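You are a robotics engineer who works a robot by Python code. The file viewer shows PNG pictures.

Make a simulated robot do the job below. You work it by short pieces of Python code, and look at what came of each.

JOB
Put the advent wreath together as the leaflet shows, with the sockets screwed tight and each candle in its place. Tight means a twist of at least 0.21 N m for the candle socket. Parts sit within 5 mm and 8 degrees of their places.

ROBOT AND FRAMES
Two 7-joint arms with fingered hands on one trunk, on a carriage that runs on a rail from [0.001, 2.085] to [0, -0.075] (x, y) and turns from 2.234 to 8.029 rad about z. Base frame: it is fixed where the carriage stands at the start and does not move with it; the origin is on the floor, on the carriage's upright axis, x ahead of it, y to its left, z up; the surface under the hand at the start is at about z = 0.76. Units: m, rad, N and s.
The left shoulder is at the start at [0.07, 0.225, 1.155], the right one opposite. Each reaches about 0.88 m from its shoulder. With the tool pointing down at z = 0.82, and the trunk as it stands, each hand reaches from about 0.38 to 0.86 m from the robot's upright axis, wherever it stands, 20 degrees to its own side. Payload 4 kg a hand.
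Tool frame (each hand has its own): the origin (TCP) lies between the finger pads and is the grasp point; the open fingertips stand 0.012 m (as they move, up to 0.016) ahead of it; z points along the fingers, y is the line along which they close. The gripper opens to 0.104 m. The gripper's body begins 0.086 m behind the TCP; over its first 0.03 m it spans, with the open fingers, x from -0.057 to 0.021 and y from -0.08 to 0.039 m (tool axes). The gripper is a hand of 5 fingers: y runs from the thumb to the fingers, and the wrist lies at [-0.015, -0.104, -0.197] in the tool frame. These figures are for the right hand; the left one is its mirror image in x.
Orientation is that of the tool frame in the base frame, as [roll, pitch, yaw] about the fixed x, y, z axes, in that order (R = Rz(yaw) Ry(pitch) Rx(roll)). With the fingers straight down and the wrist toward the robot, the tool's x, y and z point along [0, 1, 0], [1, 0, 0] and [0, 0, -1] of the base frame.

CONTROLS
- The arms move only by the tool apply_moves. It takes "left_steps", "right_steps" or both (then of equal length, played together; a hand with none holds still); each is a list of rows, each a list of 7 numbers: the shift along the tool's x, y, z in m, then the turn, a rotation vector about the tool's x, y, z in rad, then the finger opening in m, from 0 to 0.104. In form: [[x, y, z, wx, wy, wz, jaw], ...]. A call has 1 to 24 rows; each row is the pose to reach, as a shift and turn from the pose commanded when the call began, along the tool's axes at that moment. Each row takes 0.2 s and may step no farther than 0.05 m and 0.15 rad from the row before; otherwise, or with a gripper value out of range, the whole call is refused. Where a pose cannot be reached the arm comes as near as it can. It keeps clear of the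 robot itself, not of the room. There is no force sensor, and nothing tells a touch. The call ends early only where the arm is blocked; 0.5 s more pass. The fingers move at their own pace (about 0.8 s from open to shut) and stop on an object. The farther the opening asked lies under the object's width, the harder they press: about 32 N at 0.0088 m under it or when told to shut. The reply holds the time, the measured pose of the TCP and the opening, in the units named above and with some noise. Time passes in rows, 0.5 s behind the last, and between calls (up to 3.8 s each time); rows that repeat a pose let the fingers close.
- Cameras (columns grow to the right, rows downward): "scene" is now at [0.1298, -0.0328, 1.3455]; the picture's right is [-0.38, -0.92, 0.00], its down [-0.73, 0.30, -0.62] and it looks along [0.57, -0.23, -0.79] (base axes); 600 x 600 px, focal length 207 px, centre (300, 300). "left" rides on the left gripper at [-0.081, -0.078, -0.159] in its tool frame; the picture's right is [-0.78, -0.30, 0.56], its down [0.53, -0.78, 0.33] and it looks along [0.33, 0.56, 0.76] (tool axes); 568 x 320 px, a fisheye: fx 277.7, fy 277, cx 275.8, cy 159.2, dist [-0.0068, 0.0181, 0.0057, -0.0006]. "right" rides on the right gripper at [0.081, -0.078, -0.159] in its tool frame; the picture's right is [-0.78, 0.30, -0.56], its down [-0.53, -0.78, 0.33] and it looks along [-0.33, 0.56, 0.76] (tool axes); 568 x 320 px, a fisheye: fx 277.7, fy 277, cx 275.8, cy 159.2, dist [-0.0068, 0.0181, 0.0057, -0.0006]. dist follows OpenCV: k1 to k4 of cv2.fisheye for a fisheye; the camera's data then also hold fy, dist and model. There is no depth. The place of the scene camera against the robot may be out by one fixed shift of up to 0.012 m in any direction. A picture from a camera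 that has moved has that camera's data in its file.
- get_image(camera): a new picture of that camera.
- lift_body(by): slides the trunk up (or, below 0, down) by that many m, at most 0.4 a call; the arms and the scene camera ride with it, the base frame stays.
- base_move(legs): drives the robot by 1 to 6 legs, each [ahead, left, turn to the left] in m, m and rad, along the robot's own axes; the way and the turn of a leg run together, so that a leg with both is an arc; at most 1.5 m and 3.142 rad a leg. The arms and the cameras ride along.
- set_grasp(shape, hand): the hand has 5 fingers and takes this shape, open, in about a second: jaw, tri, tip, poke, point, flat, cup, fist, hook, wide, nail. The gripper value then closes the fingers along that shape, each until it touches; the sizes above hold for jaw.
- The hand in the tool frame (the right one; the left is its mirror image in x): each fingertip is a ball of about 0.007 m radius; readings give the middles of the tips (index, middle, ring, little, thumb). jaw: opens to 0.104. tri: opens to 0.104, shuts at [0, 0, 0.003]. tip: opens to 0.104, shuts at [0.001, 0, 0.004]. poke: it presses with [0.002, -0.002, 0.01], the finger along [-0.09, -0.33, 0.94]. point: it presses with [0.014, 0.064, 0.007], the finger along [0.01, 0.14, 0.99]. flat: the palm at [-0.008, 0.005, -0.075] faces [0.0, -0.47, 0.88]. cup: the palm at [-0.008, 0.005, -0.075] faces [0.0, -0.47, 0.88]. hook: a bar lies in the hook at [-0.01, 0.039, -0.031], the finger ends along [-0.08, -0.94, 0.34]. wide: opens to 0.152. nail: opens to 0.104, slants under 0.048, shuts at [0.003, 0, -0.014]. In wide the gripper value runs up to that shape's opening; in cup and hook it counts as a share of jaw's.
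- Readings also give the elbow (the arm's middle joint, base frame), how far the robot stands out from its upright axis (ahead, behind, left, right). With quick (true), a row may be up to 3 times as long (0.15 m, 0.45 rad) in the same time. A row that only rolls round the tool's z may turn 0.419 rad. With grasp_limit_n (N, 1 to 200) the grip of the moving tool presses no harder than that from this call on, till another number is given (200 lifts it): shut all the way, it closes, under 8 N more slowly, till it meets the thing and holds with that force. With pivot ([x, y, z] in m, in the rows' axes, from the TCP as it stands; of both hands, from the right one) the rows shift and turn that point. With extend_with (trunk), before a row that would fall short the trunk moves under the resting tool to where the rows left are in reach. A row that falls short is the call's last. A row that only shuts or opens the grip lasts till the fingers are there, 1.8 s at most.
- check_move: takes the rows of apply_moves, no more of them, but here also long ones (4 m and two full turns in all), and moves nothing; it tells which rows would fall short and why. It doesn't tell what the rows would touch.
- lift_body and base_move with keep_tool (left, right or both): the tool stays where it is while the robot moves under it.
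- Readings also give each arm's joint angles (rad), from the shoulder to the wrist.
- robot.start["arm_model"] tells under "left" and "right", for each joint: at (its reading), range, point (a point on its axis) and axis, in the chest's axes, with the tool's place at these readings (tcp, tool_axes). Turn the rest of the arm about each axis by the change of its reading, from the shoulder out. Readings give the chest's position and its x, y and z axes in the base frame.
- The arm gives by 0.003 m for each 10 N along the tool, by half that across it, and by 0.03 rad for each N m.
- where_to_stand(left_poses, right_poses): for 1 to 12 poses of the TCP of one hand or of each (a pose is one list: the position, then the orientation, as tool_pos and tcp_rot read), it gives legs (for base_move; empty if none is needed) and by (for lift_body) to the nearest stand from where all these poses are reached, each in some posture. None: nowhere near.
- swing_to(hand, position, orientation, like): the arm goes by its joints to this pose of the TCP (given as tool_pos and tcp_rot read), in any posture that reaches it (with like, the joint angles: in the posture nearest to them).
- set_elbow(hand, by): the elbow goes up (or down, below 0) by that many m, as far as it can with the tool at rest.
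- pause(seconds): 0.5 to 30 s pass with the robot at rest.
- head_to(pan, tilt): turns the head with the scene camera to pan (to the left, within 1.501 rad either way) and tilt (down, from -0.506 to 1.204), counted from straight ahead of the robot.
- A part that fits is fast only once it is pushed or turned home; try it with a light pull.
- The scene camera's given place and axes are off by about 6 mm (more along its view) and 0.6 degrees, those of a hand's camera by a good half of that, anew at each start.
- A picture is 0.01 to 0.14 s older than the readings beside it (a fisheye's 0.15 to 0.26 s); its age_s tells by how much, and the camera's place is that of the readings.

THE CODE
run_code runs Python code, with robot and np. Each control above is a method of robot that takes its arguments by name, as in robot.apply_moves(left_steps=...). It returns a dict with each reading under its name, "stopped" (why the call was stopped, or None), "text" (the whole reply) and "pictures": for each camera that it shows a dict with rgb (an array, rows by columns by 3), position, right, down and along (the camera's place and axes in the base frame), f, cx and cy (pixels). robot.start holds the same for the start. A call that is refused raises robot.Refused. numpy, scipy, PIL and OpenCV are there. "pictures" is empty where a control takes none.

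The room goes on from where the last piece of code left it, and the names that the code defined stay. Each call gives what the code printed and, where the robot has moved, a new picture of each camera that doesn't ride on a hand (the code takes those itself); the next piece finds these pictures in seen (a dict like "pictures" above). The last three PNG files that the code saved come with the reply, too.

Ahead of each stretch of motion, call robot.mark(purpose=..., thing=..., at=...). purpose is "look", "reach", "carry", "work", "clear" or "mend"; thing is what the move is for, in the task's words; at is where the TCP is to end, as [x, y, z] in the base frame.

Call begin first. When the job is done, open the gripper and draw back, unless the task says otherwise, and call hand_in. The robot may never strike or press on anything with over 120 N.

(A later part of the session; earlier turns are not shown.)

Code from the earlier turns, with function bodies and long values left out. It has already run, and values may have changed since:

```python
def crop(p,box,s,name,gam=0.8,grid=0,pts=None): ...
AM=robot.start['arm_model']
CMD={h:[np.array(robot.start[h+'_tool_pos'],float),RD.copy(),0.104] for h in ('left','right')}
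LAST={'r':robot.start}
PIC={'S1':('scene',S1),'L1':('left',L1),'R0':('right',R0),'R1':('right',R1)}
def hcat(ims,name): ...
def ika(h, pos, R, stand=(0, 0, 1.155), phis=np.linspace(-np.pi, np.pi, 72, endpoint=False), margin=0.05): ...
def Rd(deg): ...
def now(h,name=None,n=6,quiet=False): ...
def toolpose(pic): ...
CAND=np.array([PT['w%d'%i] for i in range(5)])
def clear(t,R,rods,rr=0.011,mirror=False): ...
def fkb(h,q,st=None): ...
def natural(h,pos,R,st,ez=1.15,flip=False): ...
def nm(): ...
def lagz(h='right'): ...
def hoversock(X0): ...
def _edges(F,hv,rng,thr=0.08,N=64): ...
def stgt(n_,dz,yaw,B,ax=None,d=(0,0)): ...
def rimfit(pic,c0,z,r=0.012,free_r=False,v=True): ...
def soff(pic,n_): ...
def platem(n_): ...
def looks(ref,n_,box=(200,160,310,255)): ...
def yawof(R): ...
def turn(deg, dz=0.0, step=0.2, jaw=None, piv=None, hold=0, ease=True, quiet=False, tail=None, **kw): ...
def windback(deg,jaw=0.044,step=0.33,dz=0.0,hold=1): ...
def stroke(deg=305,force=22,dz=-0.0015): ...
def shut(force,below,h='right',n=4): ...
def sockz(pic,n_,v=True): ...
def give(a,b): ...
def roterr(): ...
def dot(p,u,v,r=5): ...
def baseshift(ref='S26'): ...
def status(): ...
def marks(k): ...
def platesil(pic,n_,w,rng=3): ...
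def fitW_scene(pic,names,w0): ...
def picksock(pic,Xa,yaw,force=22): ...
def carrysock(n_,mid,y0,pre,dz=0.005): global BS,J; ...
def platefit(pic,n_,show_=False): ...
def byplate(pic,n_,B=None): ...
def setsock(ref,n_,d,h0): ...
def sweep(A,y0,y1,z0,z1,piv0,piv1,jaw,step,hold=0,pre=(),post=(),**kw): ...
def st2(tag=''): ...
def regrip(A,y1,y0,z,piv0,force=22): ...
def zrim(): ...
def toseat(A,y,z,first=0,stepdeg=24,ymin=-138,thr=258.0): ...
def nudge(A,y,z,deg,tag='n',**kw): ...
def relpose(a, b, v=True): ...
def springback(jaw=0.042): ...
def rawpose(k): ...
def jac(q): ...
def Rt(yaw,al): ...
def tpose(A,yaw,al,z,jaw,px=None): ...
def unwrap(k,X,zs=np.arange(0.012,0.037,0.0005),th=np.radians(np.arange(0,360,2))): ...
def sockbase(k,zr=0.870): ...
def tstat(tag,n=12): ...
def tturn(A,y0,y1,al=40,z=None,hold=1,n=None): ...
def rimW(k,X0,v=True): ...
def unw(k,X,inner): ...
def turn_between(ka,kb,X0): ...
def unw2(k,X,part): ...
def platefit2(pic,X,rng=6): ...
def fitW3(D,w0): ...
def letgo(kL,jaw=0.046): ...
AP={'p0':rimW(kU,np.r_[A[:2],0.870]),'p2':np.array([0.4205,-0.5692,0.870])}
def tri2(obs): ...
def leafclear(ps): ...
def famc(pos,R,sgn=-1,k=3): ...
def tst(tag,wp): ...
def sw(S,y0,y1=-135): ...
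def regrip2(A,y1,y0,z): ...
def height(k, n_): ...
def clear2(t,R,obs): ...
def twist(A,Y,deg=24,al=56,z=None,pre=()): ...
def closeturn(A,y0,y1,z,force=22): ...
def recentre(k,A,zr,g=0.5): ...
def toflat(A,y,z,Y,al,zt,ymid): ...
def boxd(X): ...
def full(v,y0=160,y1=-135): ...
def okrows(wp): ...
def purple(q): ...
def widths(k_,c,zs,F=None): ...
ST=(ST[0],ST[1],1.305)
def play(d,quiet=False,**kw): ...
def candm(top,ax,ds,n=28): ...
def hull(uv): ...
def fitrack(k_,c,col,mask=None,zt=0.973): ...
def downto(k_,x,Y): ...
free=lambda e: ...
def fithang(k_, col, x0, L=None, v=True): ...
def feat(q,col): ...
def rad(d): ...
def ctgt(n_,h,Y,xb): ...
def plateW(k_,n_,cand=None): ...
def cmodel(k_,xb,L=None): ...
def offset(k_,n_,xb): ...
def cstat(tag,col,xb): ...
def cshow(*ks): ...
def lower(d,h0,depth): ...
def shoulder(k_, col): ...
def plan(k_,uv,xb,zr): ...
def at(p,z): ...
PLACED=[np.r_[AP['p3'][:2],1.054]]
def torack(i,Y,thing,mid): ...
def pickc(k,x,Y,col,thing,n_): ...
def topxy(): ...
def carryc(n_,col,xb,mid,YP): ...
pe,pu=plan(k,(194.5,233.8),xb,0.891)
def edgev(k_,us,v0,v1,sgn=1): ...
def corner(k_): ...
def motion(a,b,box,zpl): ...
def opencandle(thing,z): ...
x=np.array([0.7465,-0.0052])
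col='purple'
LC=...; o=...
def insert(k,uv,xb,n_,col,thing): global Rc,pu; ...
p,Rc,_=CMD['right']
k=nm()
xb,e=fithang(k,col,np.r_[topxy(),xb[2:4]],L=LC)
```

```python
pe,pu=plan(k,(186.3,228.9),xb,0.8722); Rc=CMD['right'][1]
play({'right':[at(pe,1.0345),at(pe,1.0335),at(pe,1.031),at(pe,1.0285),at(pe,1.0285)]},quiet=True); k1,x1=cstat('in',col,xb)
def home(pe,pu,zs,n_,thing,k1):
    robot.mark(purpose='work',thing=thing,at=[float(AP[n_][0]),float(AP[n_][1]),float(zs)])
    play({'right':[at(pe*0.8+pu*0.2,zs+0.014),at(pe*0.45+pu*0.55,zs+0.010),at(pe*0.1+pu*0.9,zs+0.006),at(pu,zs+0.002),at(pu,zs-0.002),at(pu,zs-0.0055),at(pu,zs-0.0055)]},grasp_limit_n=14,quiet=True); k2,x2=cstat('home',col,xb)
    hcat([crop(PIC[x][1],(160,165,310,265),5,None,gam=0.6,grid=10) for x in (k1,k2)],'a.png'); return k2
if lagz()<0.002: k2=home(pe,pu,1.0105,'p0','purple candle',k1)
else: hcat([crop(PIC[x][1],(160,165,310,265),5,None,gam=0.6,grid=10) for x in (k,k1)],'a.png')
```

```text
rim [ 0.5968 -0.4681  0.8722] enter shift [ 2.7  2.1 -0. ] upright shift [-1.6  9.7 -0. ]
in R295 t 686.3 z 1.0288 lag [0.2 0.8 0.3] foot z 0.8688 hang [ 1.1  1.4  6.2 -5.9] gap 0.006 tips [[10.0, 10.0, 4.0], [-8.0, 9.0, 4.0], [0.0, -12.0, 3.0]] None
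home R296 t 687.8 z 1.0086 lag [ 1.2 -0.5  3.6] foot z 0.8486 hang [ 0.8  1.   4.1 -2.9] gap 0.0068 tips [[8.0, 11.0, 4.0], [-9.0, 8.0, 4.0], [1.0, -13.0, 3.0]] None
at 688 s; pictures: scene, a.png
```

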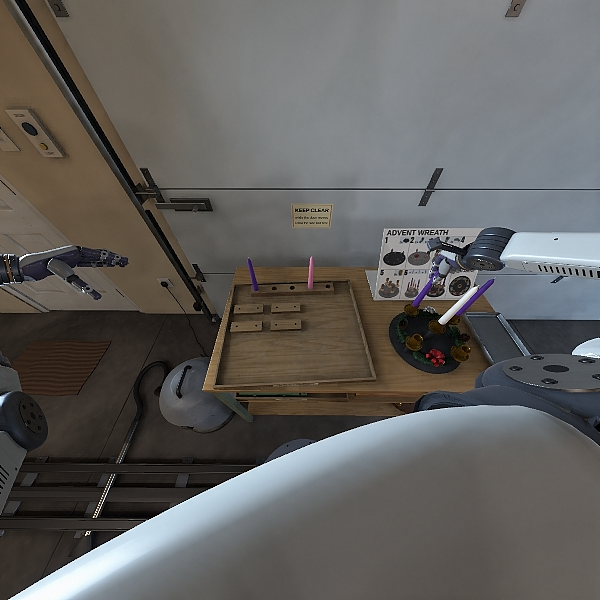

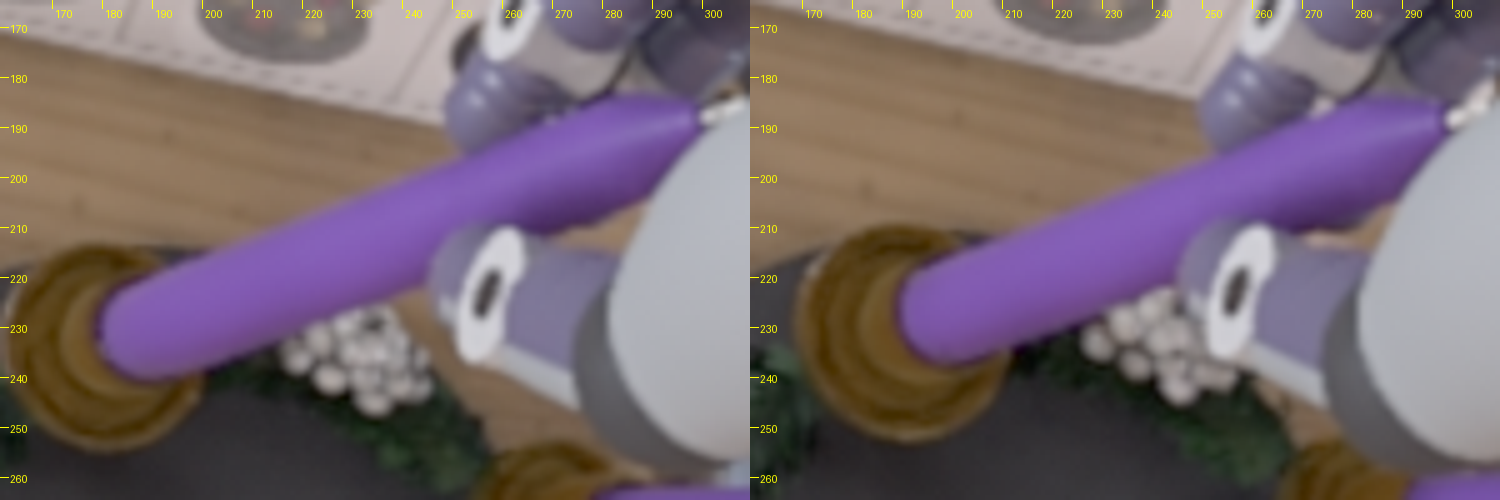

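```python
kh=opencandle('purple candle',1.0095); PLACED.append(np.r_[AP['p0'][:2],1.054]); print(LAST['r']['right_finger_gap'])
k=torack(3,12,'pink candle',[([0.65,-0.28,1.07],-12)])
if k:
    x,e=fitrack(k,CAND[3],'pink'); crop(PIC[k][1],(150,170,290,270),6,'a.png',gam=0.65,grid=10,pts=e); print(x-CAND[3][:2])
    kl=nm(); now('left',kl,n=16); crop(PIC[kl][1],(284,0,568,240),4,'c.png',gam=0.7,grid=20)
```

```text
0.0127
placed [150 104  38] []
right t 691.0 pos [ 0.6498 -0.2791  1.0707] err mm [-0.2  0.9  0.7] rot err [-0.     0.003 -0.006] gap 0.0369 q [0.744, 1.316, -0.742, 1.97, 0.813, -1.401, 1.182] stopped None
[0.3396, -0.5172, 1.2414]
[]
right t 693.0 pos [ 0.7487 -0.084   0.9974] err mm [-0.7  0.3  0.4] rot err [ 0.002 -0.001  0.003] gap 0.0369 q [0.962, 0.716, -0.918, 1.412, 0.672, -1.201, 0.733] stopped None
right R299 tool [ 0.7493 -0.0835  0.9972] err mm [-0.1  0.8  0.2] rot [ 0.0011 -0.0004  0.003 ]
[0.4342, -0.3589, 1.1624]
R299 candle [ 0.7504 -0.085 ] n 74 med 0.46 mean 0.43
[ 0.0009 -0.0007]
left R300 tool [0.5022 0.4384 1.109 ] err mm [ 1.2 -0.2 -1. ] rot [-0.0003 -0.0021  0.0006]
at 693 s; pictures: scene, a.png, c.png
```

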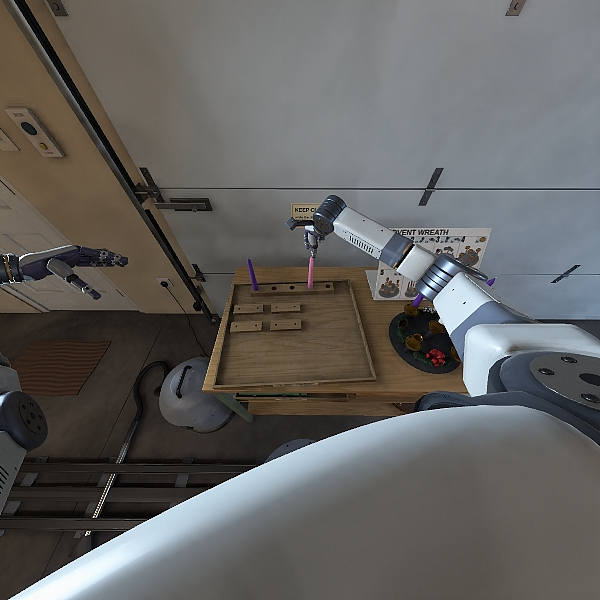

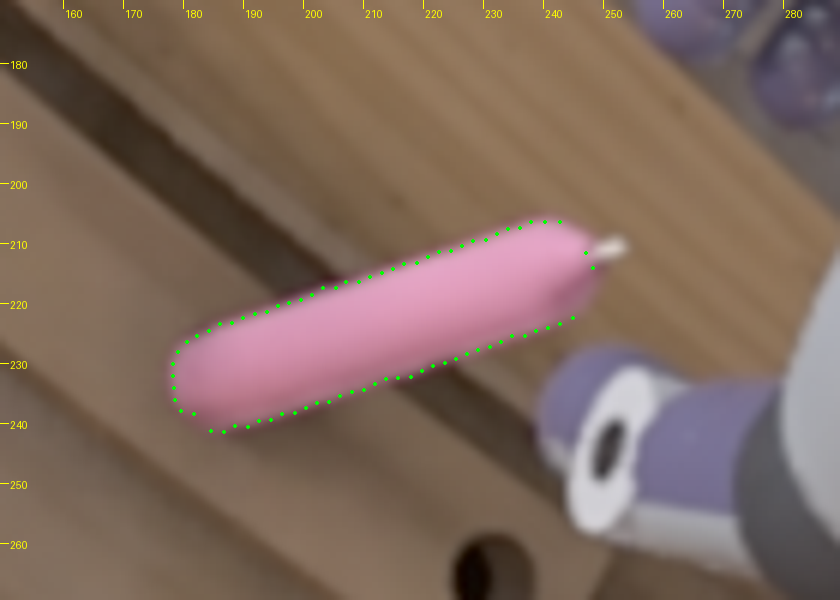

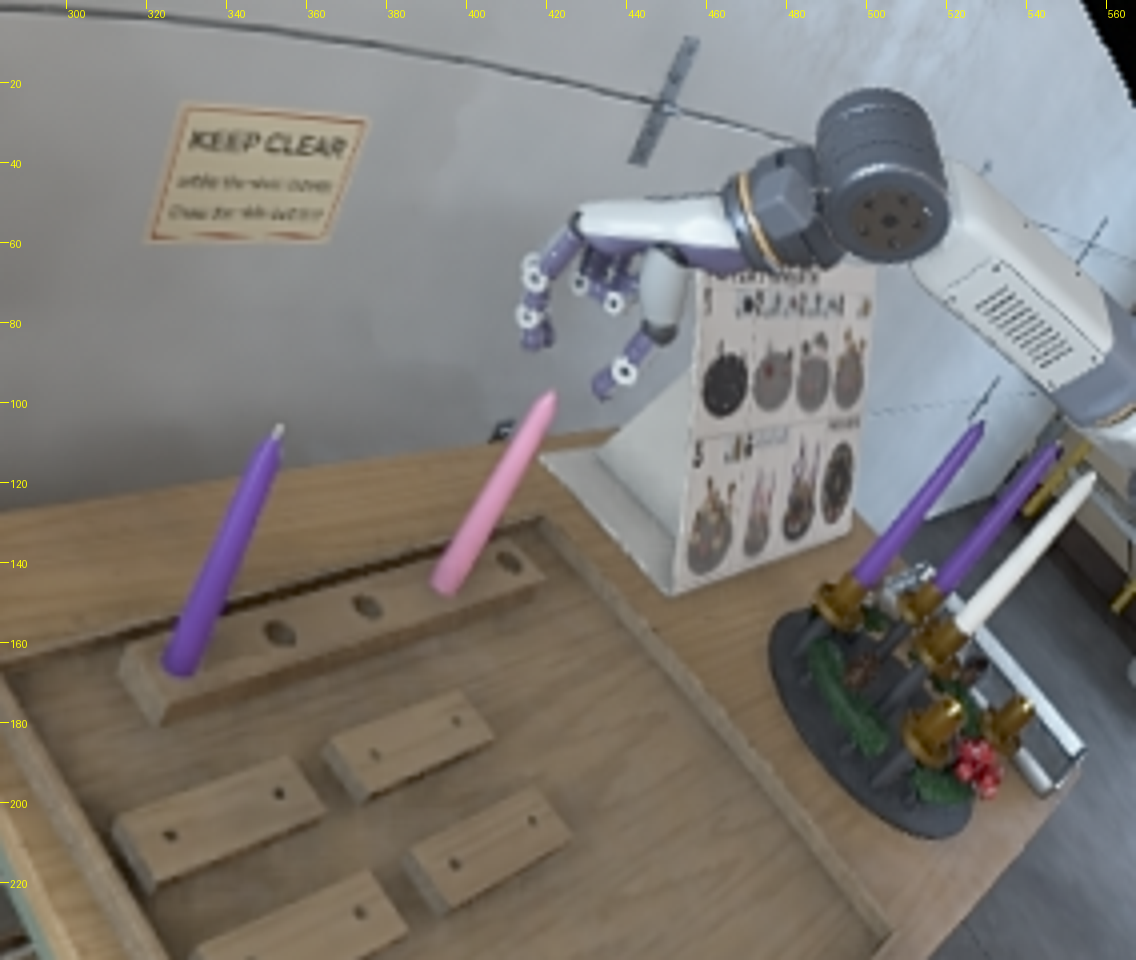

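```python
for n_ in ('p2','p1'):
    for yy in (-40,-20,0,20,40):
        Q,E=ika('right',AP[n_]+[0,0,0.19],Rd(yy),ST,margin=0.0); m=(Q[:,5]<0)&(E[:,2]>1.3)&(E[:,2]<1.42)&(E[:,1]<-0.45)
        print(n_,yy,Q[m][::max(m.sum()//2,1)].round(2).tolist() if m.any() else ('none',len(Q),Q[:,3].round(2)[:1]))
```

```text
p2 -40 [[1.05, 2.37, -1.59, 2.22, 0.88, -0.76, 1.4], [1.37, 2.38, -1.68, 2.22, 0.91, -0.95, 1.2]]
p2 -20 [[1.11, 2.41, -1.65, 2.15, 1.15, -0.52, 0.8], [1.31, 2.43, -1.69, 2.15, 1.17, -0.66, 0.69], [1.5, 2.45, -1.72, 2.15, 1.16, -0.81, 0.59]]
p2 0 [[1.15, 2.41, -1.67, 2.03, 1.77, -0.45, -0.11], [1.34, 2.43, -1.7, 2.03, 1.65, -0.6, -0.07], [1.53, 2.45, -1.72, 2.03, 1.56, -0.76, -0.06]]
p2 20 [[1.1, 2.36, -1.66, 1.89, 2.36, -0.56, -0.93], [1.38, 2.39, -1.7, 1.89, 2.05, -0.74, -0.72]]
p2 40 [[1.04, 2.28, -1.63, 1.75, 2.61, -0.8, -1.41], [1.34, 2.3, -1.68, 1.75, 2.31, -0.93, -1.2]]
p1 -40 [[0.82, 2.07, -1.26, 2.45, 0.79, -1.16, 1.85], [1.16, 2.04, -1.49, 2.45, 0.79, -1.28, 1.72], [1.51, 2.05, -1.73, 2.45, 0.77, -1.39, 1.6]]
p1 -20 [[1.01, 2.17, -1.45, 2.42, 0.78, -0.88, 1.43], [1.29, 2.16, -1.61, 2.42, 0.82, -1.0, 1.28], [1.57, 2.18, -1.77, 2.42, 0.83, -1.12, 1.15]]
p1 0 [[0.99, 2.24, -1.48, 2.35, 0.98, -0.56, 0.93], [1.25, 2.23, -1.6, 2.35, 1.04, -0.7, 0.78], [1.5, 2.24, -1.72, 2.35, 1.07, -0.84, 0.67]]
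p1 20 [[1.07, 2.24, -1.52, 2.24, 1.56, -0.46, 0.06], [1.32, 2.24, -1.63, 2.24, 1.51, -0.62, 0.04], [1.56, 2.26, -1.74, 2.24, 1.46, -0.78, 0.02]]
p1 40 [[1.01, 2.2, -1.48, 2.11, 2.16, -0.54, -0.78], [1.26, 2.19, -1.59, 2.11, 1.98, -0.68, -0.65], [1.51, 2.2, -1.7, 2.11, 1.84, -0.82, -0.57]]
at 693 s; pictures: none, as the robot has not moved
```

```python
AP['p2']=AP['p2']+[-0.0005,-0.0013,0]; AP['p1']=AP['p1']+[-0.0015,-0.0018,0]
x=np.array([0.7498,-0.0847]); col='pink'
o=pickc(k,x,12,col,'pink candle','p2')
if o:
    k1,k2,k3,la,lb,xb,e=o; LEFT=[0]; LC=toolpose(k2)[0][2]-0.7690; print(LC)
    xb,e=fithang(k3,col,np.r_[topxy(),xb[2:4]],L=LC)
    if np.abs(xb[2:4]).max()<0.015:
        o=carryc('p2',col,xb,[([0.68,-0.125,1.03],10),([0.505,-0.345,1.075],5),([0.432,-0.47,1.075],-4)],-18)
        if o: k,xb,d=o
    else: crop(PIC[k3][1],(170,150,320,280),5,'a.png',gam=0.65,grid=10,pts=e)
```

```text
right t 694.6 pos [ 0.7497 -0.0846  0.9284] err mm [-0.2  0.9 -0.6] rot err [ 0.002 -0.001  0.003] gap 0.0369 q [0.881, 0.684, -0.956, 1.316, 0.616, -1.052, 0.752] stopped None
right R301 tool [ 0.7496 -0.0851  0.9281] err mm [-0.4  0.4 -0.9] rot [ 0.0017 -0.0006  0.0035]
R301 candle [ 0.7487 -0.0834] n 57 med 0.25 mean 0.22
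in tool [ 1.9 -0.5  0. ]
grip 0.0063 [[0.0082, 0.0066, 0.0052], [-0.0079, 0.0097, 0.0037]] [0.0004, -0.0161, 0.0027]
right R304 tool [ 0.7487 -0.0836  0.9743] err mm [-1.   0.8  0.3] rot [ 0.0021 -0.0018  0.0025]
R304 hang [ 1.9 -3.5  4.5 -3.3] L 0.1599706473897915 n 55 med 0.26
0.1609425360665322
R304 hang [-0.  -1.5  4.3 -3.1] L 0.1609425360665322 n 54 med 0.25
[] 21 hand [ 79  32  96 218] candle [120, 63, 122, 224] sockets [181, 123, 115, 78]
right t 702.4 pos [ 0.4221 -0.5756  1.0384] err mm [ 0.5 -0.1 -0.5] rot err [-0.006 -0.002  0.002] gap 0.0061 q [0.801, 2.358, -1.641, 2.105, 0.857, -0.25, 1.175] stopped None
right R306 tool [ 0.4216 -0.5759  1.0389] err mm [ 0.  -0.4 -0. ] rot [-0.0054 -0.0019  0.002 ]
[0.0914, -0.5424, 1.4636]
R306 hang [ 0.2 -2.2  3.1 -5.1] L 0.1609425360665322 n 54 med 0.24
  p0 plate - model [-1.6 -1.2] n 64 med 0.34 grow -0.34
  p2 plate - model [2.6 1.2] n 65 med 0.35 grow 0.62
  p1 plate - model [ 2.3 -1.3] n 79 med 0.27 grow 0.49
  p3 plate - model [-0.5 -0.1] n 64 med 0.45 grow -0.22
  pc plate - model [ 1.2 -1.2] n 55 med 0.3 grow 1.46
R306 foot - rim centre (mm) [-3.8 -2.3  8. ]
at 702 s; pictures: scene, a.png, b.png
```

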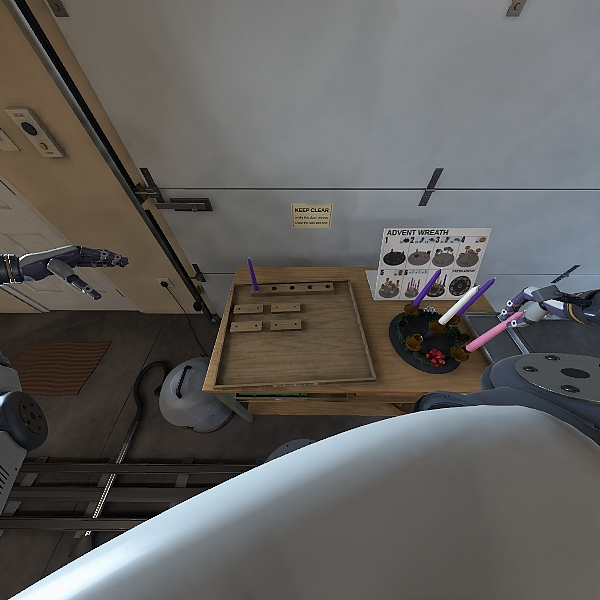

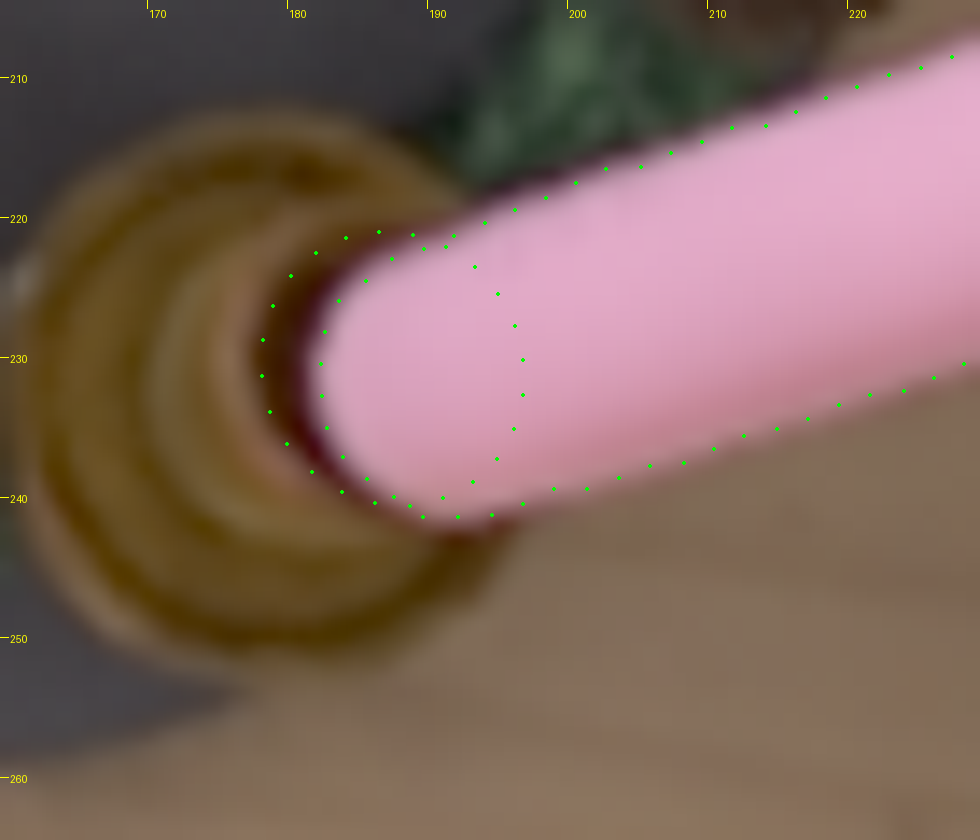

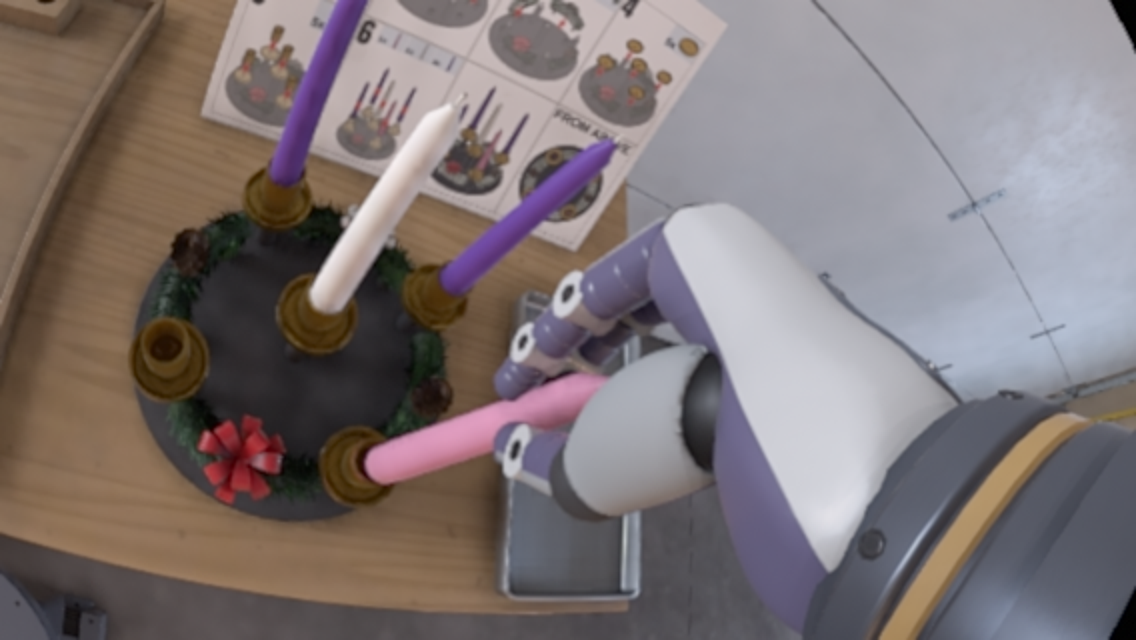

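```python
crop(PIC[k][1],(150,195,240,270),12,'a.png',gam=0.55,grid=10,pts=np.array([[186.8,230.0]]))
```

```text
at 702 s; pictures: a.png
```

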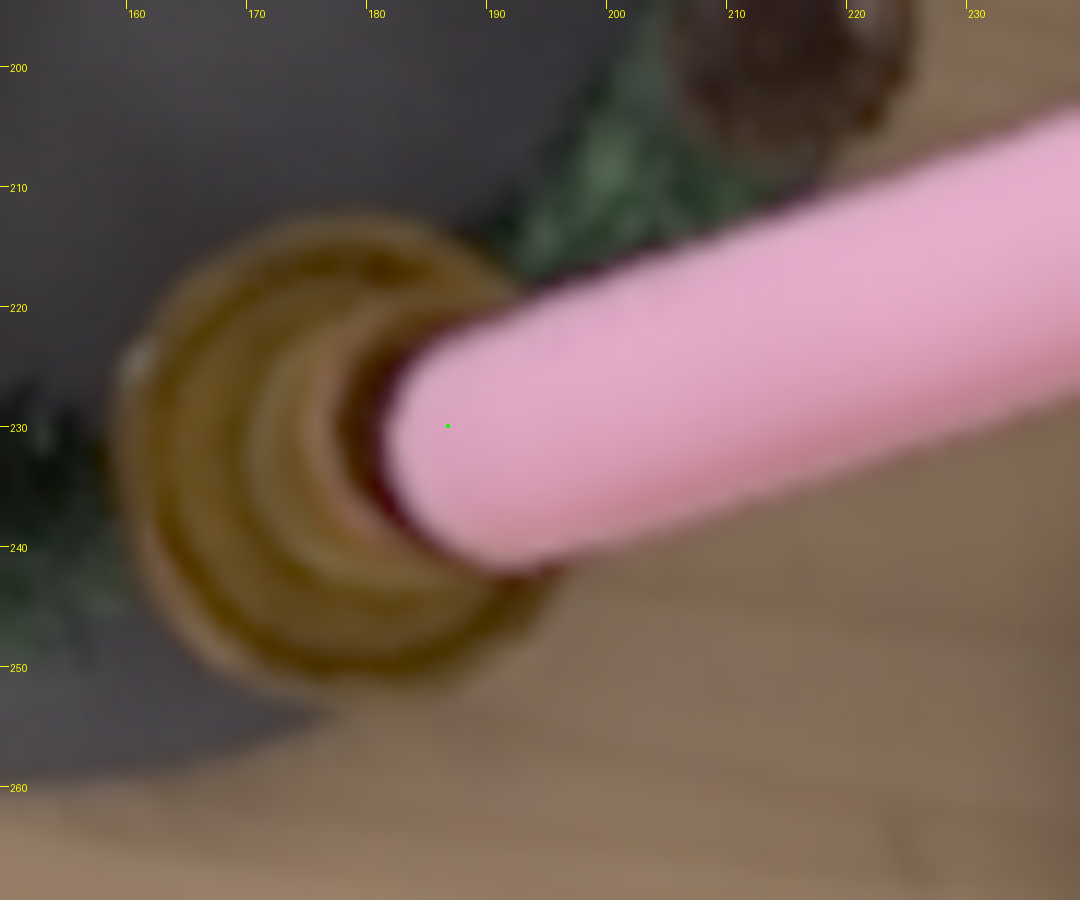

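```python
pe,pu=plan(k,(186.8,230.0),xb,0.871); Rc=CMD['right'][1]; z0=CMD['right'][0][2]
print(okrows([at(pe,1.037)[:2],at(pe,1.028)[:2],at(pu,1.005)[:2]]))
robot.mark(purpose='carry',thing='pink candle',at=[float(AP['p2'][0]),float(AP['p2'][1]),1.0105])
play({'right':[at(pe,z0-0.001),at(pe,z0-0.003),at(pe,z0-0.007),at(pe,z0-0.011),at(pe,z0-0.0125),at(pe,z0-0.0125)]},quiet=True); k1,x1=cstat('in',col,xb)
print(lagz(),LAST['r']['right_joints'] if 'right_joints' in LAST['r'] else [ (a,b) for a,b in LAST['r'].items() if 'joint' in a])
hcat([crop(PIC[x][1],(150,195,240,270),9,None,gam=0.55,grid=10) for x in (k,k1)],'a.png')
```

```text
rim [ 0.4206 -0.569   0.871 ] enter shift [ 2.6  3.3 -0. ] upright shift [ 1.  6. -0.]
[]
in R307 t 703.6 z 1.0266 lag [-0.9 -0.5  0.2] foot z 0.8657 hang [ 0.3 -2.2  2.9 -4.9] gap 0.0061 tips [[10.0, 8.0, 4.0], [-8.0, 10.0, 4.0], [0.0, -13.0, 3.0]] None
-0.00024253606653212856 [('left_joint angles', [0.895, 0.463, 0.014, 1.007, 1.311, -1.658, -0.199]), ('right_joint angles', [0.866, 2.328, -1.679, 2.103, 0.81, -0.29, 1.192]), ("right joints allow a turn about the tool's z of", [2.443, -6.283])]
at 704 s; pictures: scene, a.png
```

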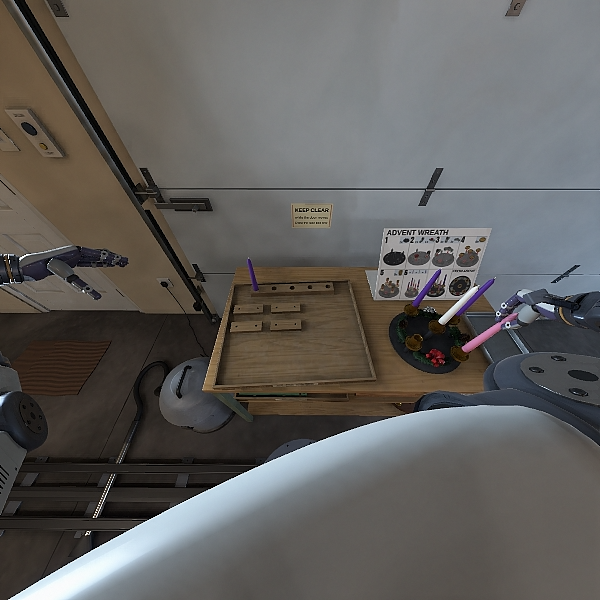

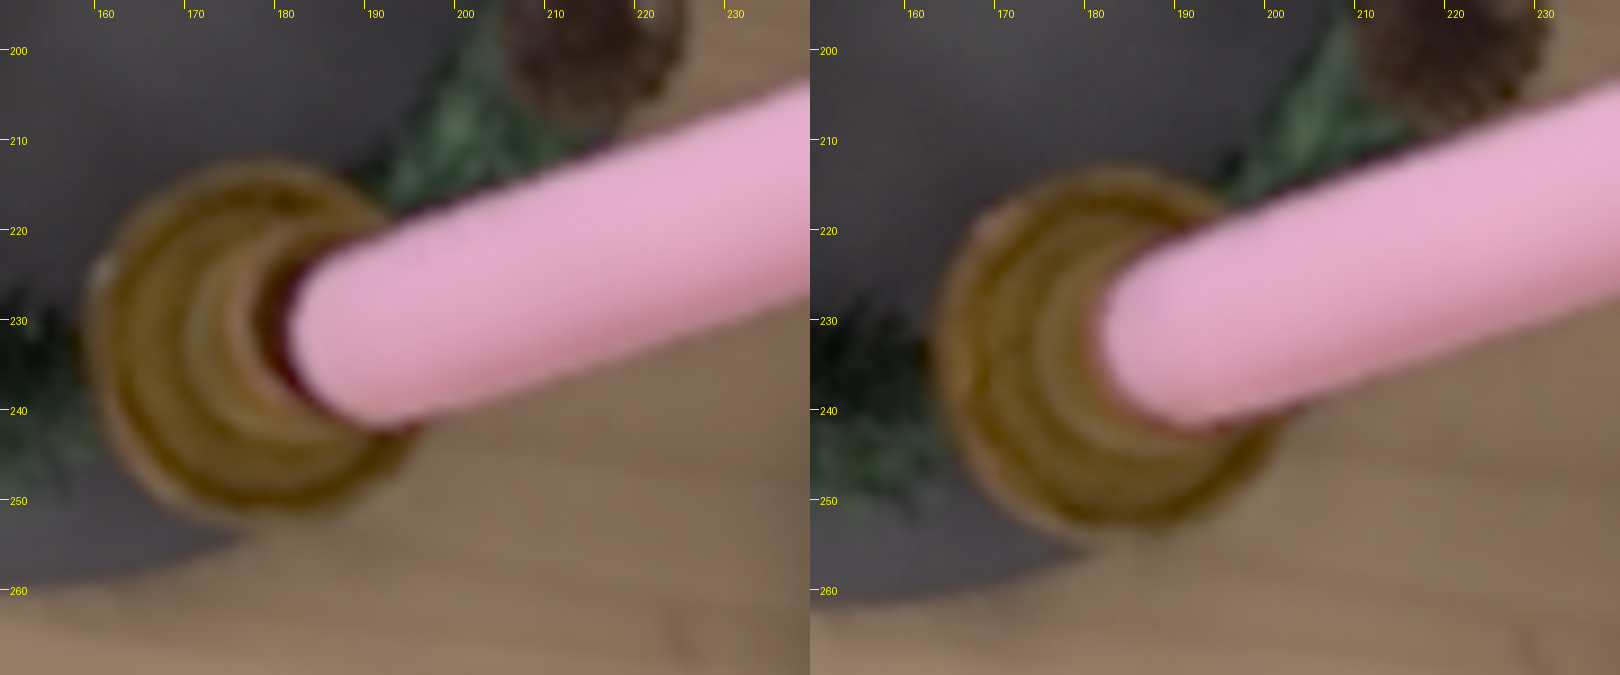

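```python
k2=home(pe,pu,1.0105,'p2','pink candle',k1); print(lagz(),LAST['r']['right_joint angles'])
```

```text
home R308 t 705.4 z 1.007 lag [0.3 0.4 2. ] foot z 0.846 hang [ 0.5 -2.   2.7 -7.2] gap 0.0064 tips [[10.0, 8.0, 4.0], [-8.0, 9.0, 3.0], [0.0, -13.0, 3.0]] None
0.0020000000000000018 [0.96, 2.295, -1.759, 2.091, 0.735, -0.319, 1.215]
at 705 s; pictures: scene, a.png
```

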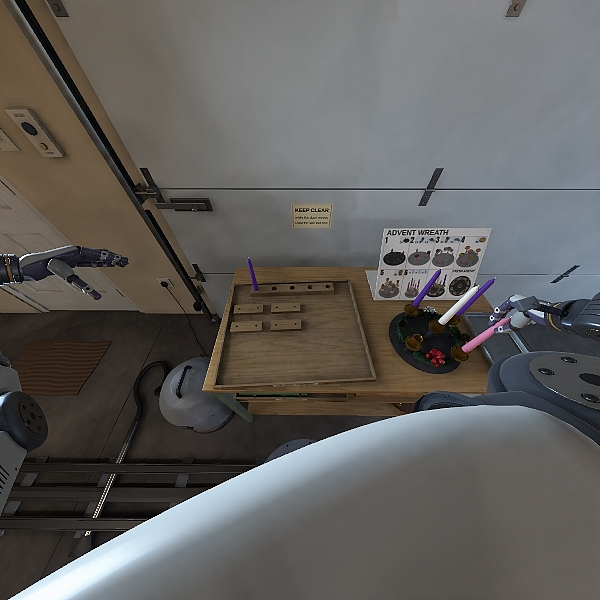

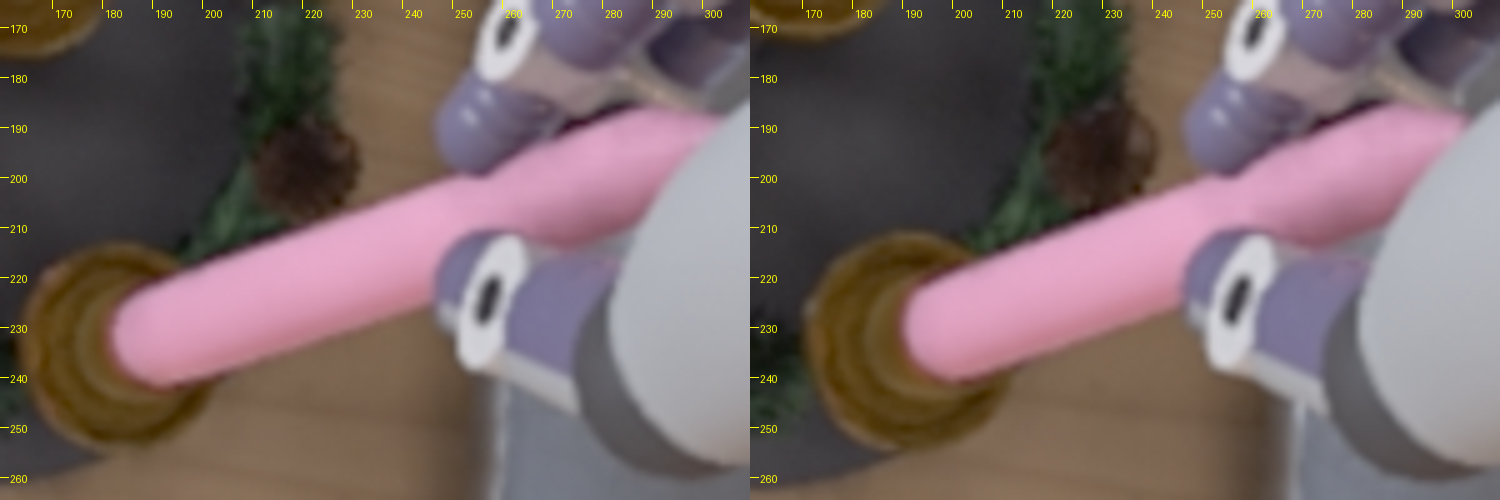

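```python
kh=opencandle('pink candle',1.0075); PLACED.append(np.r_[AP['p2'][:2],1.054])
crop(PIC[kh][1],(140,150,330,280),6,'a.png',gam=0.6,grid=10)
print(LAST['r']['text'])
```

```text
time_s: 706.1
left_tool_pos: [0.502, 0.4378, 1.1091]
left_tcp_rot: [3.051, 0.797, 1.443]
left_finger_gap: 0.1038
left_shape: jaw
left_fingertips: [[-0.0064, 0.0579, 0.0035], [0.0106, 0.0592, 0.0044], [0.0279, 0.0601, 0.0001], [0.0436, 0.0569, -0.0189], [-0.0002, -0.0596, 0.002]]
left_joint angles: [0.895, 0.463, 0.014, 1.007, 1.311, -1.658, -0.199]
left_elbow: [0.1593, 0.4076, 1.1304]
right_tool_pos: [0.4231, -0.5687, 1.007]
right_tcp_rot: [3.14, -0.003, 1.259]
right_finger_gap: 0.0125
right_shape: tri
right_fingertips: [[0.0092, 0.0099, 0.0038], [-0.0082, 0.0138, 0.0041], [-0.0252, -0.005, -0.0657], [-0.0375, -0.0055, -0.0702], [-0.0001, -0.0163, 0.0021]]
right_joint angles: [0.953, 2.297, -1.756, 2.093, 0.74, -0.318, 1.213]
right_elbow: [0.0841, -0.5543, 1.425]
right joints allow a turn about the tool's z of: [2.269, -6.283]
trunk travel left (down, up): [-0.799, 0.141]
robot x, y, heading: [0.0006, -0.0578, 0.374]
stands out: [0.989, 0.228, 2.245, 0.691]
chest position: [-0.0002, -0.0597, 1.3052]
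chest axes: [[0.9296, 0.3687, -0.0001], [-0.3687, 0.9296, 0.0001], [0.0001, -0.0001, 1.0]]
head pan, tilt: [-0.391, 0.906]
at 706 s; pictures: scene, a.png
```

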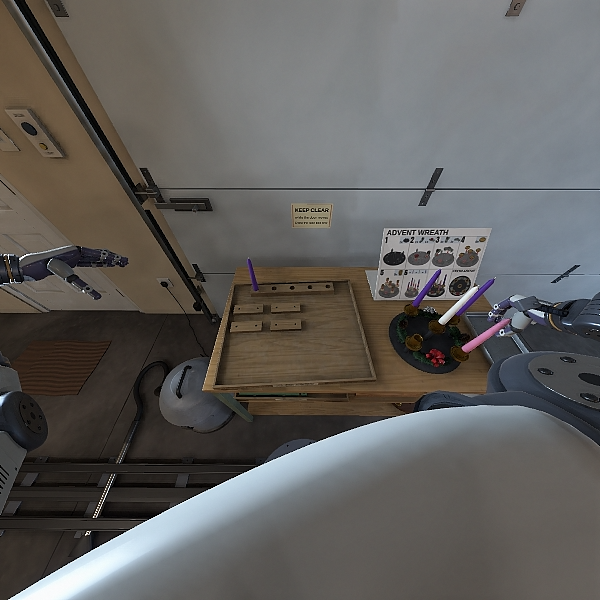

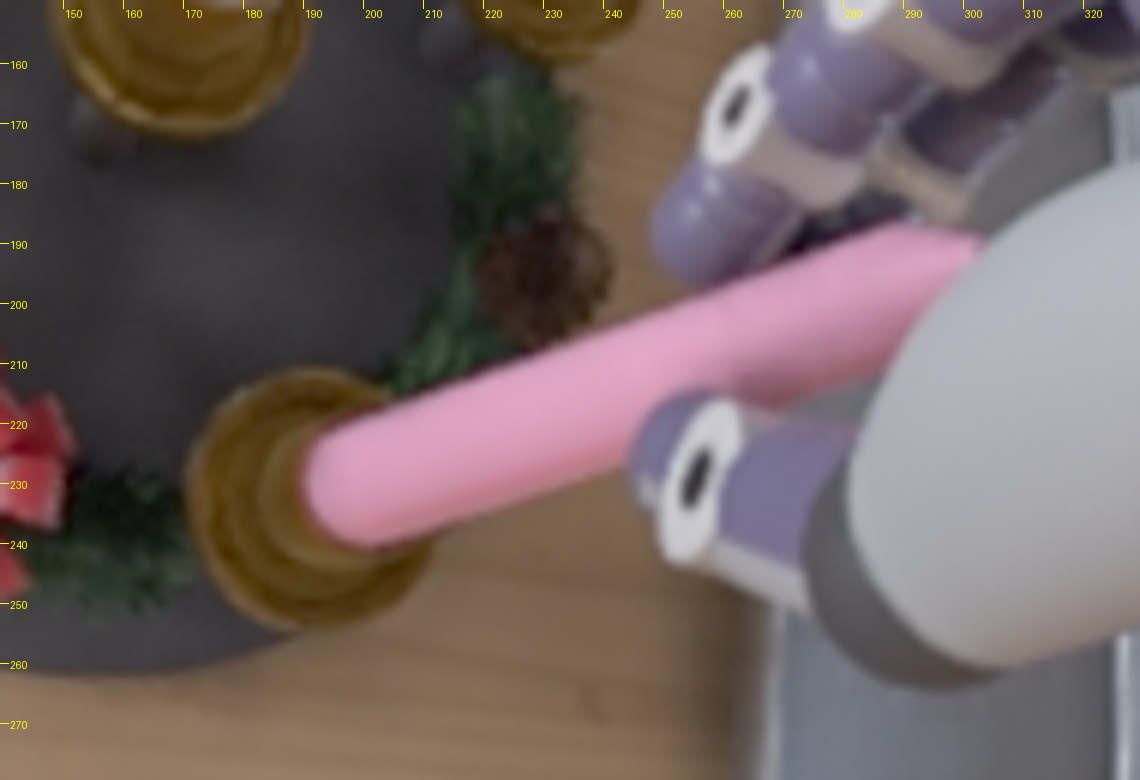

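```python
r=robot.get_image(camera='right'); print({a:b for a,b in r.items() if a in ('time_s','right_finger_gap')}, r['text'][:200])
print([ (j['range']) for j in robot.start['arm_model']['right']['joints']] if 'joints' in robot.start['arm_model']['right'] else robot.start['arm_model']['right'].keys())
def tab(p,y):
    s=''
    for ez in (1.25,1.35,1.42,1.48):
        q=natural('right',np.array(p),Rd(y),ST,ez)
        s+=' | '+(' '.join('%5.2f'%v for v in q) if q is not None else 'none')
    print(p,y,s)
for p,y in [((0.423,-0.569,1.007),-18),((0.423,-0.569,1.085),-18),((0.423,-0.569,1.085),-35),((0.42,-0.45,1.09),-30),((0.42,-0.45,1.09),-18),((0.45,-0.3,1.08),-30),((0.45,-0.3,1.08),-15),((0.55,-0.1,1.05),-15),((0.55,-0.1,1.05),5),((0.65,0.05,1.03),10),((0.736,0.155,0.997),30),((0.736,0.155,0.929),30),((0.736,0.155,0.929),20)]: tab(p,y)
```

```text
{} taken
dict_keys(['at', 'range', 'point', 'axis', 'slides', 'tcp', 'tool_axes'])
(0.423, -0.569, 1.007) -18  | -1.40  0.68  1.21  2.09  1.04 -0.83  0.50 |  1.35  2.36 -1.86  2.09  1.00 -0.56  0.76 |  0.97  2.30 -1.76  2.09  0.77 -0.34  1.18 |  0.50  2.26 -1.60  2.09 -0.21 -0.23  2.36
(0.423, -0.569, 1.085) -18  | -1.37  0.67  1.47  2.14  1.20 -1.07  0.41 |  1.37  2.45 -1.62  2.14  1.28 -0.76  0.54 |  1.08  2.45 -1.57  2.14  1.31 -0.53  0.65 |  0.79  2.45 -1.52  2.14  1.29 -0.31  0.80
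(0.423, -0.569, 1.085) -35  | -1.35  0.70  1.44  2.21  0.99 -1.22  0.82 |  1.37  2.41 -1.60  2.21  1.04 -0.94  1.02 |  1.06  2.41 -1.53  2.21  1.03 -0.73  1.19 |  0.76  2.43 -1.46  2.21  0.95 -0.53  1.41
(0.42, -0.45, 1.09) -30  | -1.37  0.80  1.40  2.52  0.90 -1.37  1.12 |  1.35  2.32 -1.55  2.52  0.91 -1.13  1.32 |  1.07  2.33 -1.42  2.52  0.88 -0.97  1.46 |  0.73  2.38 -1.29  2.52  0.80 -0.78  1.68
(0.42, -0.45, 1.09) -18  | -1.36  0.74  1.42  2.48  1.00 -1.23  0.83 |  1.39  2.38 -1.58  2.48  1.00 -0.97  1.01 |  1.06  2.39 -1.45  2.48  0.95 -0.76  1.20 |  0.80  2.42 -1.36  2.48  0.84 -0.61  1.40
(0.45, -0.3, 1.08) -30  | -0.73  1.39  0.65  2.63  0.78 -1.79  1.74 |  0.47  1.75 -0.68  2.63  0.86 -1.56  1.95 |  0.09  1.92 -0.38  2.63  0.88 -1.40  2.09 |  3.04  0.99  2.84  2.63  0.88 -1.20  2.26
(0.45, -0.3, 1.08) -15  | -1.04  1.27  0.96  2.64  0.78 -1.57  1.41 |  1.00  1.83 -1.22  2.64  0.80 -1.35  1.63 |  0.38  1.98 -0.71  2.64  0.78 -1.16  1.83 |  0.13  2.14 -0.56  2.64  0.74 -1.02  1.99
(0.55, -0.1, 1.05) -15  |  1.30  0.93 -1.45  2.18  0.75 -1.76  1.81 |  1.80  0.87 -2.04  2.18  0.92 -1.51  2.04 |  2.06  0.74 -2.36  2.18  1.01 -1.32  2.17 |  2.26  0.52 -2.64  2.18  1.09 -1.07  2.33
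(0.55, -0.1, 1.05) 5  |  1.21  1.05 -1.36  2.23  0.72 -1.52  1.46 |  1.82  1.00 -2.07  2.23  0.83 -1.28  1.70 |  2.16  0.82 -2.49  2.23  0.87 -1.06  1.91 |  2.32  0.62 -2.72  2.23  0.87 -0.88  2.10
(0.65, 0.05, 1.03) 10  |  1.40  0.58 -1.56  1.62  0.79 -1.31  1.35 |  1.73  0.52 -2.03  1.62  1.00 -1.07  1.56 |  1.98  0.33 -2.44  1.62  1.17 -0.80  1.74 |  2.17 -0.02 -2.88  1.62  1.37 -0.39  1.96
(0.736, 0.155, 0.997) 30  |  1.41  0.22 -1.62  0.87  1.10 -0.86  0.69 |  1.76 -0.00 -2.63  0.87  2.07 -0.43  0.68 |  1.82 -0.18 -3.06  0.87  2.93 -0.30  0.22 |  1.82 -0.18 -3.06  0.87  2.93 -0.30  0.22
(0.736, 0.155, 0.929) 30  |  1.44  0.12 -2.04  0.73  1.40 -0.60  0.74 |  1.64 -0.21 -3.13  0.73  3.00 -0.27  0.18 |  1.64 -0.21 -3.13  0.73  3.00 -0.27  0.18 |  1.64 -0.21 -3.13  0.73  3.00 -0.27  0.18
(0.736, 0.155, 0.929) 20  |  1.43  0.09 -2.02  0.72  1.25 -0.71  1.00 |  1.64 -0.23 -3.10  0.72  2.58 -0.33  0.74 |  1.64 -0.23 -3.10  0.72  2.58 -0.33  0.74 |  1.64 -0.23 -3.10  0.72  2.58 -0.33  0.74
at 706 s; pictures: none, as the robot has not moved
```

```python
def jpath(q0,q1,n=21,v=True):
    T=[fkb('right',q0+(q1-q0)*s) for s in np.linspace(0,1,n)]
    cl=np.array([[c[0] for c in clear(t,R,PLACED,0.011)] for t,R in T])
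    if v:
        for (t,R),c in list(zip(T,cl))[::2]: print('   ',t.round(3),'tilt',round(np.degrees(np.arccos(-R[2,2]))),c)
    return cl.min(0),T
for ez in (1.44,1.50):
  q0=natural('right',np.array([0.423,-0.569,1.09]),Rd(-18),ST,ez); print('q0',q0.round(2))
  for p,y,e2 in [((0.47,-0.27,1.09),-10,1.28),((0.52,-0.17,1.08),0,1.25),((0.46,-0.2,1.09),0,1.25),((0.58,-0.05,1.06),10,1.25)]:
    Q,E=ika('right',np.array(p),Rd(y),ST,phis=np.linspace(-np.pi,np.pi,240,endpoint=False),margin=0.05)
    m=(Q[:,5]<0)&(Q[:,0]>0.5)&(Q[:,0]<2.0)&(Q[:,2]<0); Q=Q[m];E=E[m]; q1=Q[np.abs(E[:,2]-e2).argmin()]
    print(p,y,q1.round(2),E[np.abs(E[:,2]-e2).argmin()].round(3)); print(jpath(q0,q1,v=(ez==1.44))[0])
```

```text
q0 [ 1.03  2.45 -1.54  2.14  1.34 -0.5   0.65]
Traceback (most recent call last):
  File "code289", line 11, in <module>
    m=(Q[:,5]<0)&(Q[:,0]>0.5)&(Q[:,0]<2.0)&(Q[:,2]<0); Q=Q[m];E=E[m]; q1=Q[np.abs(E[:,2]-e2).argmin()]
                                                                           ~~~~~~~~~~~~~~~~~~~~~~~~^^
ValueError: attempt to get argmin of an empty sequence
at 706 s; pictures: none, as the robot has not moved
```

```python
print(np.array(AM['right']['range']).round(2))
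def pick(p,y,e2):
    Q,E=ika('right',np.array(p),Rd(y),ST,phis=np.linspace(-np.pi,np.pi,360,endpoint=False),margin=0.05)
    m=(Q[:,5]<0)&(Q[:,0]>0.5)&(Q[:,0]<2.2)&(Q[:,2]<0)
    if not m.any(): return None,None
    Q=Q[m];E=E[m]; i=np.abs(E[:,2]-e2).argmin(); return Q[i],E[i]
q0=natural('right',np.array([0.423,-0.569,1.09]),Rd(-18),ST,1.45); print('q0',q0.round(2))
for p,y,e2 in [((0.47,-0.27,1.09),-10,1.28),((0.52,-0.17,1.08),0,1.25),((0.52,-0.2,1.09),10,1.3),((0.58,-0.05,1.06),10,1.25),((0.724,0.145,1.03),30,1.23)]:
    q1,E=pick(p,y,e2)
    if q1 is None: print(p,'none'); continue
    print(p,y,q1.round(2),E.round(3)); print(jpath(q0,q1)[0])
```

```text
[[-1.15  2.97]
 [-0.4   2.57]
 [-2.57  2.57]
 [ 0.03  2.51]
 [-2.86  2.86]
 [-2.01  2.01]
 [-3.    3.  ]]
q0 [ 0.97  2.45 -1.53  2.14  1.34 -0.45  0.68]
(0.47, -0.27, 1.09) none
(0.52, -0.17, 1.08) 0 [ 1.02  1.26 -1.07  2.41  0.79 -1.59  1.44] [ 0.365 -0.5    1.25 ]
code289:5: RuntimeWarning: invalid value encountered in arccos
  for (t,R),c in list(zip(T,cl))[::2]: print('   ',t.round(3),'tilt',round(np.degrees(np.arccos(-R[2,2]))),c)
Traceback (most recent call last):
  File "code290", line 11, in <module>
    print(p,y,q1.round(2),E.round(3)); print(jpath(q0,q1)[0])
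                                             ~~~~~^^^^^^^
  File "code289", line 5, in jpath
    for (t,R),c in list(zip(T,cl))[::2]: print('   ',t.round(3),'tilt',round(np.degrees(np.arccos(-R[2,2]))),c)
                                                                       ~~~~~^^^^^^^^^^^^^^^^^^^^^^^^^^^^^^^^
ValueError: cannot convert float NaN to integer
at 706 s; pictures: none, as the robot has not moved
```

```python
def jpath(q0,q1,n=21,v=True):
    T=[fkb('right',q0+(q1-q0)*s) for s in np.linspace(0,1,n)]
    cl=np.array([[c[0] for c in clear(t,R,PLACED,0.011)] for t,R in T])
    if v:
        for (t,R),c in list(zip(T,cl))[::2]: print('   ',t.round(3),'tilt',round(np.degrees(np.arccos(np.clip(-R[2,2],-1,1)))),c)
    return cl.min(0),T
for p,y,e2 in [((0.52,-0.17,1.08),0,1.3),((0.52,-0.22,1.09),10,1.3),((0.58,-0.05,1.06),10,1.25),((0.724,0.145,1.03),30,1.23)]:
    q1,E=pick(p,y,e2)
    if q1 is None: print(p,'none'); continue
    print(p,y,q1.round(2),E.round(3)); print(jpath(q0,q1)[0])
```

```text
(0.52, -0.17, 1.08) 0 [ 1.56  1.29 -1.67  2.41  0.84 -1.47  1.55] [ 0.371 -0.502  1.302]
    [ 0.423 -0.569  1.09 ] tilt 0 [ 94  57 159  25]
    [ 0.438 -0.524  1.061] tilt 5 [ 83  10 112  36]
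    [ 0.452 -0.478  1.04 ] tilt 9 [102   0  78  48]
    [ 0.464 -0.433  1.026] tilt 12 [118  18  67  87]
    [ 0.475 -0.389  1.019] tilt 14 [148  47  74 126]
    [ 0.485 -0.347  1.017] tilt 14 [184  89  86 165]
    [ 0.494 -0.308  1.021] tilt 14 [224 132 109 206]
    [ 0.502 -0.271  1.03 ] tilt 12 [264 174 142 247]
    [ 0.509 -0.236  1.042] tilt 9 [304 214 179 287]
    [ 0.516 -0.202  1.059] tilt 5 [344 254 218 326]
    [ 0.52 -0.17  1.08] tilt 0 [383 293 257 363]
[83 -2 67 24]
(0.52, -0.22, 1.09) 10 [ 1.05  1.55 -1.12  2.42  0.92 -1.25  1.18] [ 0.298 -0.549  1.3  ]
    [ 0.423 -0.569  1.09 ] tilt 0 [ 94  57 159  25]
    [ 0.442 -0.532  1.077] tilt 3 [ 85  18 118  32]
    [ 0.459 -0.495  1.068] tilt 5 [95  2 83 63]
    [ 0.473 -0.459  1.061] tilt 6 [119  23  64  91]
    [ 0.484 -0.423  1.057] tilt 7 [141  42  58 124]
    [ 0.494 -0.387  1.056] tilt 7 [171  75  74 159]
    [ 0.503 -0.352  1.058] tilt 7 [204 111  98 194]
    [ 0.51  -0.318  1.062] tilt 6 [238 147 122 225]
    [ 0.515 -0.284  1.069] tilt 4 [273 183 151 257]
    [ 0.518 -0.252  1.078] tilt 2 [307 218 183 288]
    [ 0.52 -0.22  1.09] tilt 0 [341 251 215 318]
[85  2 58 24]
(0.58, -0.05, 1.06) 10 [ 1.3   0.91 -1.4   2.07  0.77 -1.47  1.37] [ 0.445 -0.401  1.248]
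    [ 0.423 -0.569  1.09 ] tilt 0 [ 94  57 159  25]
    [ 0.451 -0.528  1.06 ] tilt 4 [ 71   2 102  31]
    [ 0.478 -0.484  1.036] tilt 8 [87 -5 52 67]
    [ 0.503 -0.437  1.019] tilt 10 [104  17  28 106]
    [ 0.526 -0.387  1.007] tilt 11 [147  67  36 151]
    [ 0.546 -0.334  1.002] tilt 11 [202 118  67 203]
    [ 0.562 -0.28   1.003] tilt 10 [260 176 121 258]
    [ 0.575 -0.223  1.009] tilt 9 [318 235 180 312]
    [ 0.583 -0.166  1.021] tilt 7 [377 294 242 365]
    [ 0.585 -0.108  1.038] tilt 4 [437 352 303 418]
    [ 0.58 -0.05  1.06] tilt 0 [496 409 364 471]
[ 71 -12  28  19]
(0.724, 0.145, 1.03) 30 [ 1.33  0.28 -1.34  1.02  0.91 -1.05  0.67] [ 0.476 -0.195  1.229]
    [ 0.423 -0.569  1.09 ] tilt 0 [ 94  57 159  25]
    [ 0.482 -0.55   1.06 ] tilt 1 [42 13 94 21]
    [ 0.543 -0.516  1.032] tilt 2 [ 35 -14  27  79]
    [ 0.603 -0.468  1.009] tilt 2 [ 90  35   7 134]
    [ 0.658 -0.405  0.992] tilt 3 [151  93  24 182]
    [ 0.704 -0.33   0.981] tilt 2 [219 152  95 248]
    [ 0.74  -0.243  0.978] tilt 2 [295 228 165 324]
    [ 0.761 -0.149  0.982] tilt 2 [381 312 246 405]
    [ 0.767 -0.051  0.993] tilt 1 [471 398 334 487]
    [0.754 0.049 1.009] tilt 1 [562 485 425 569]
    [0.724 0.145 1.03 ] tilt 0 [652 570 516 648]
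[ 35 -14  -2   5]
at 706 s; pictures: none, as the robot has not moved
```

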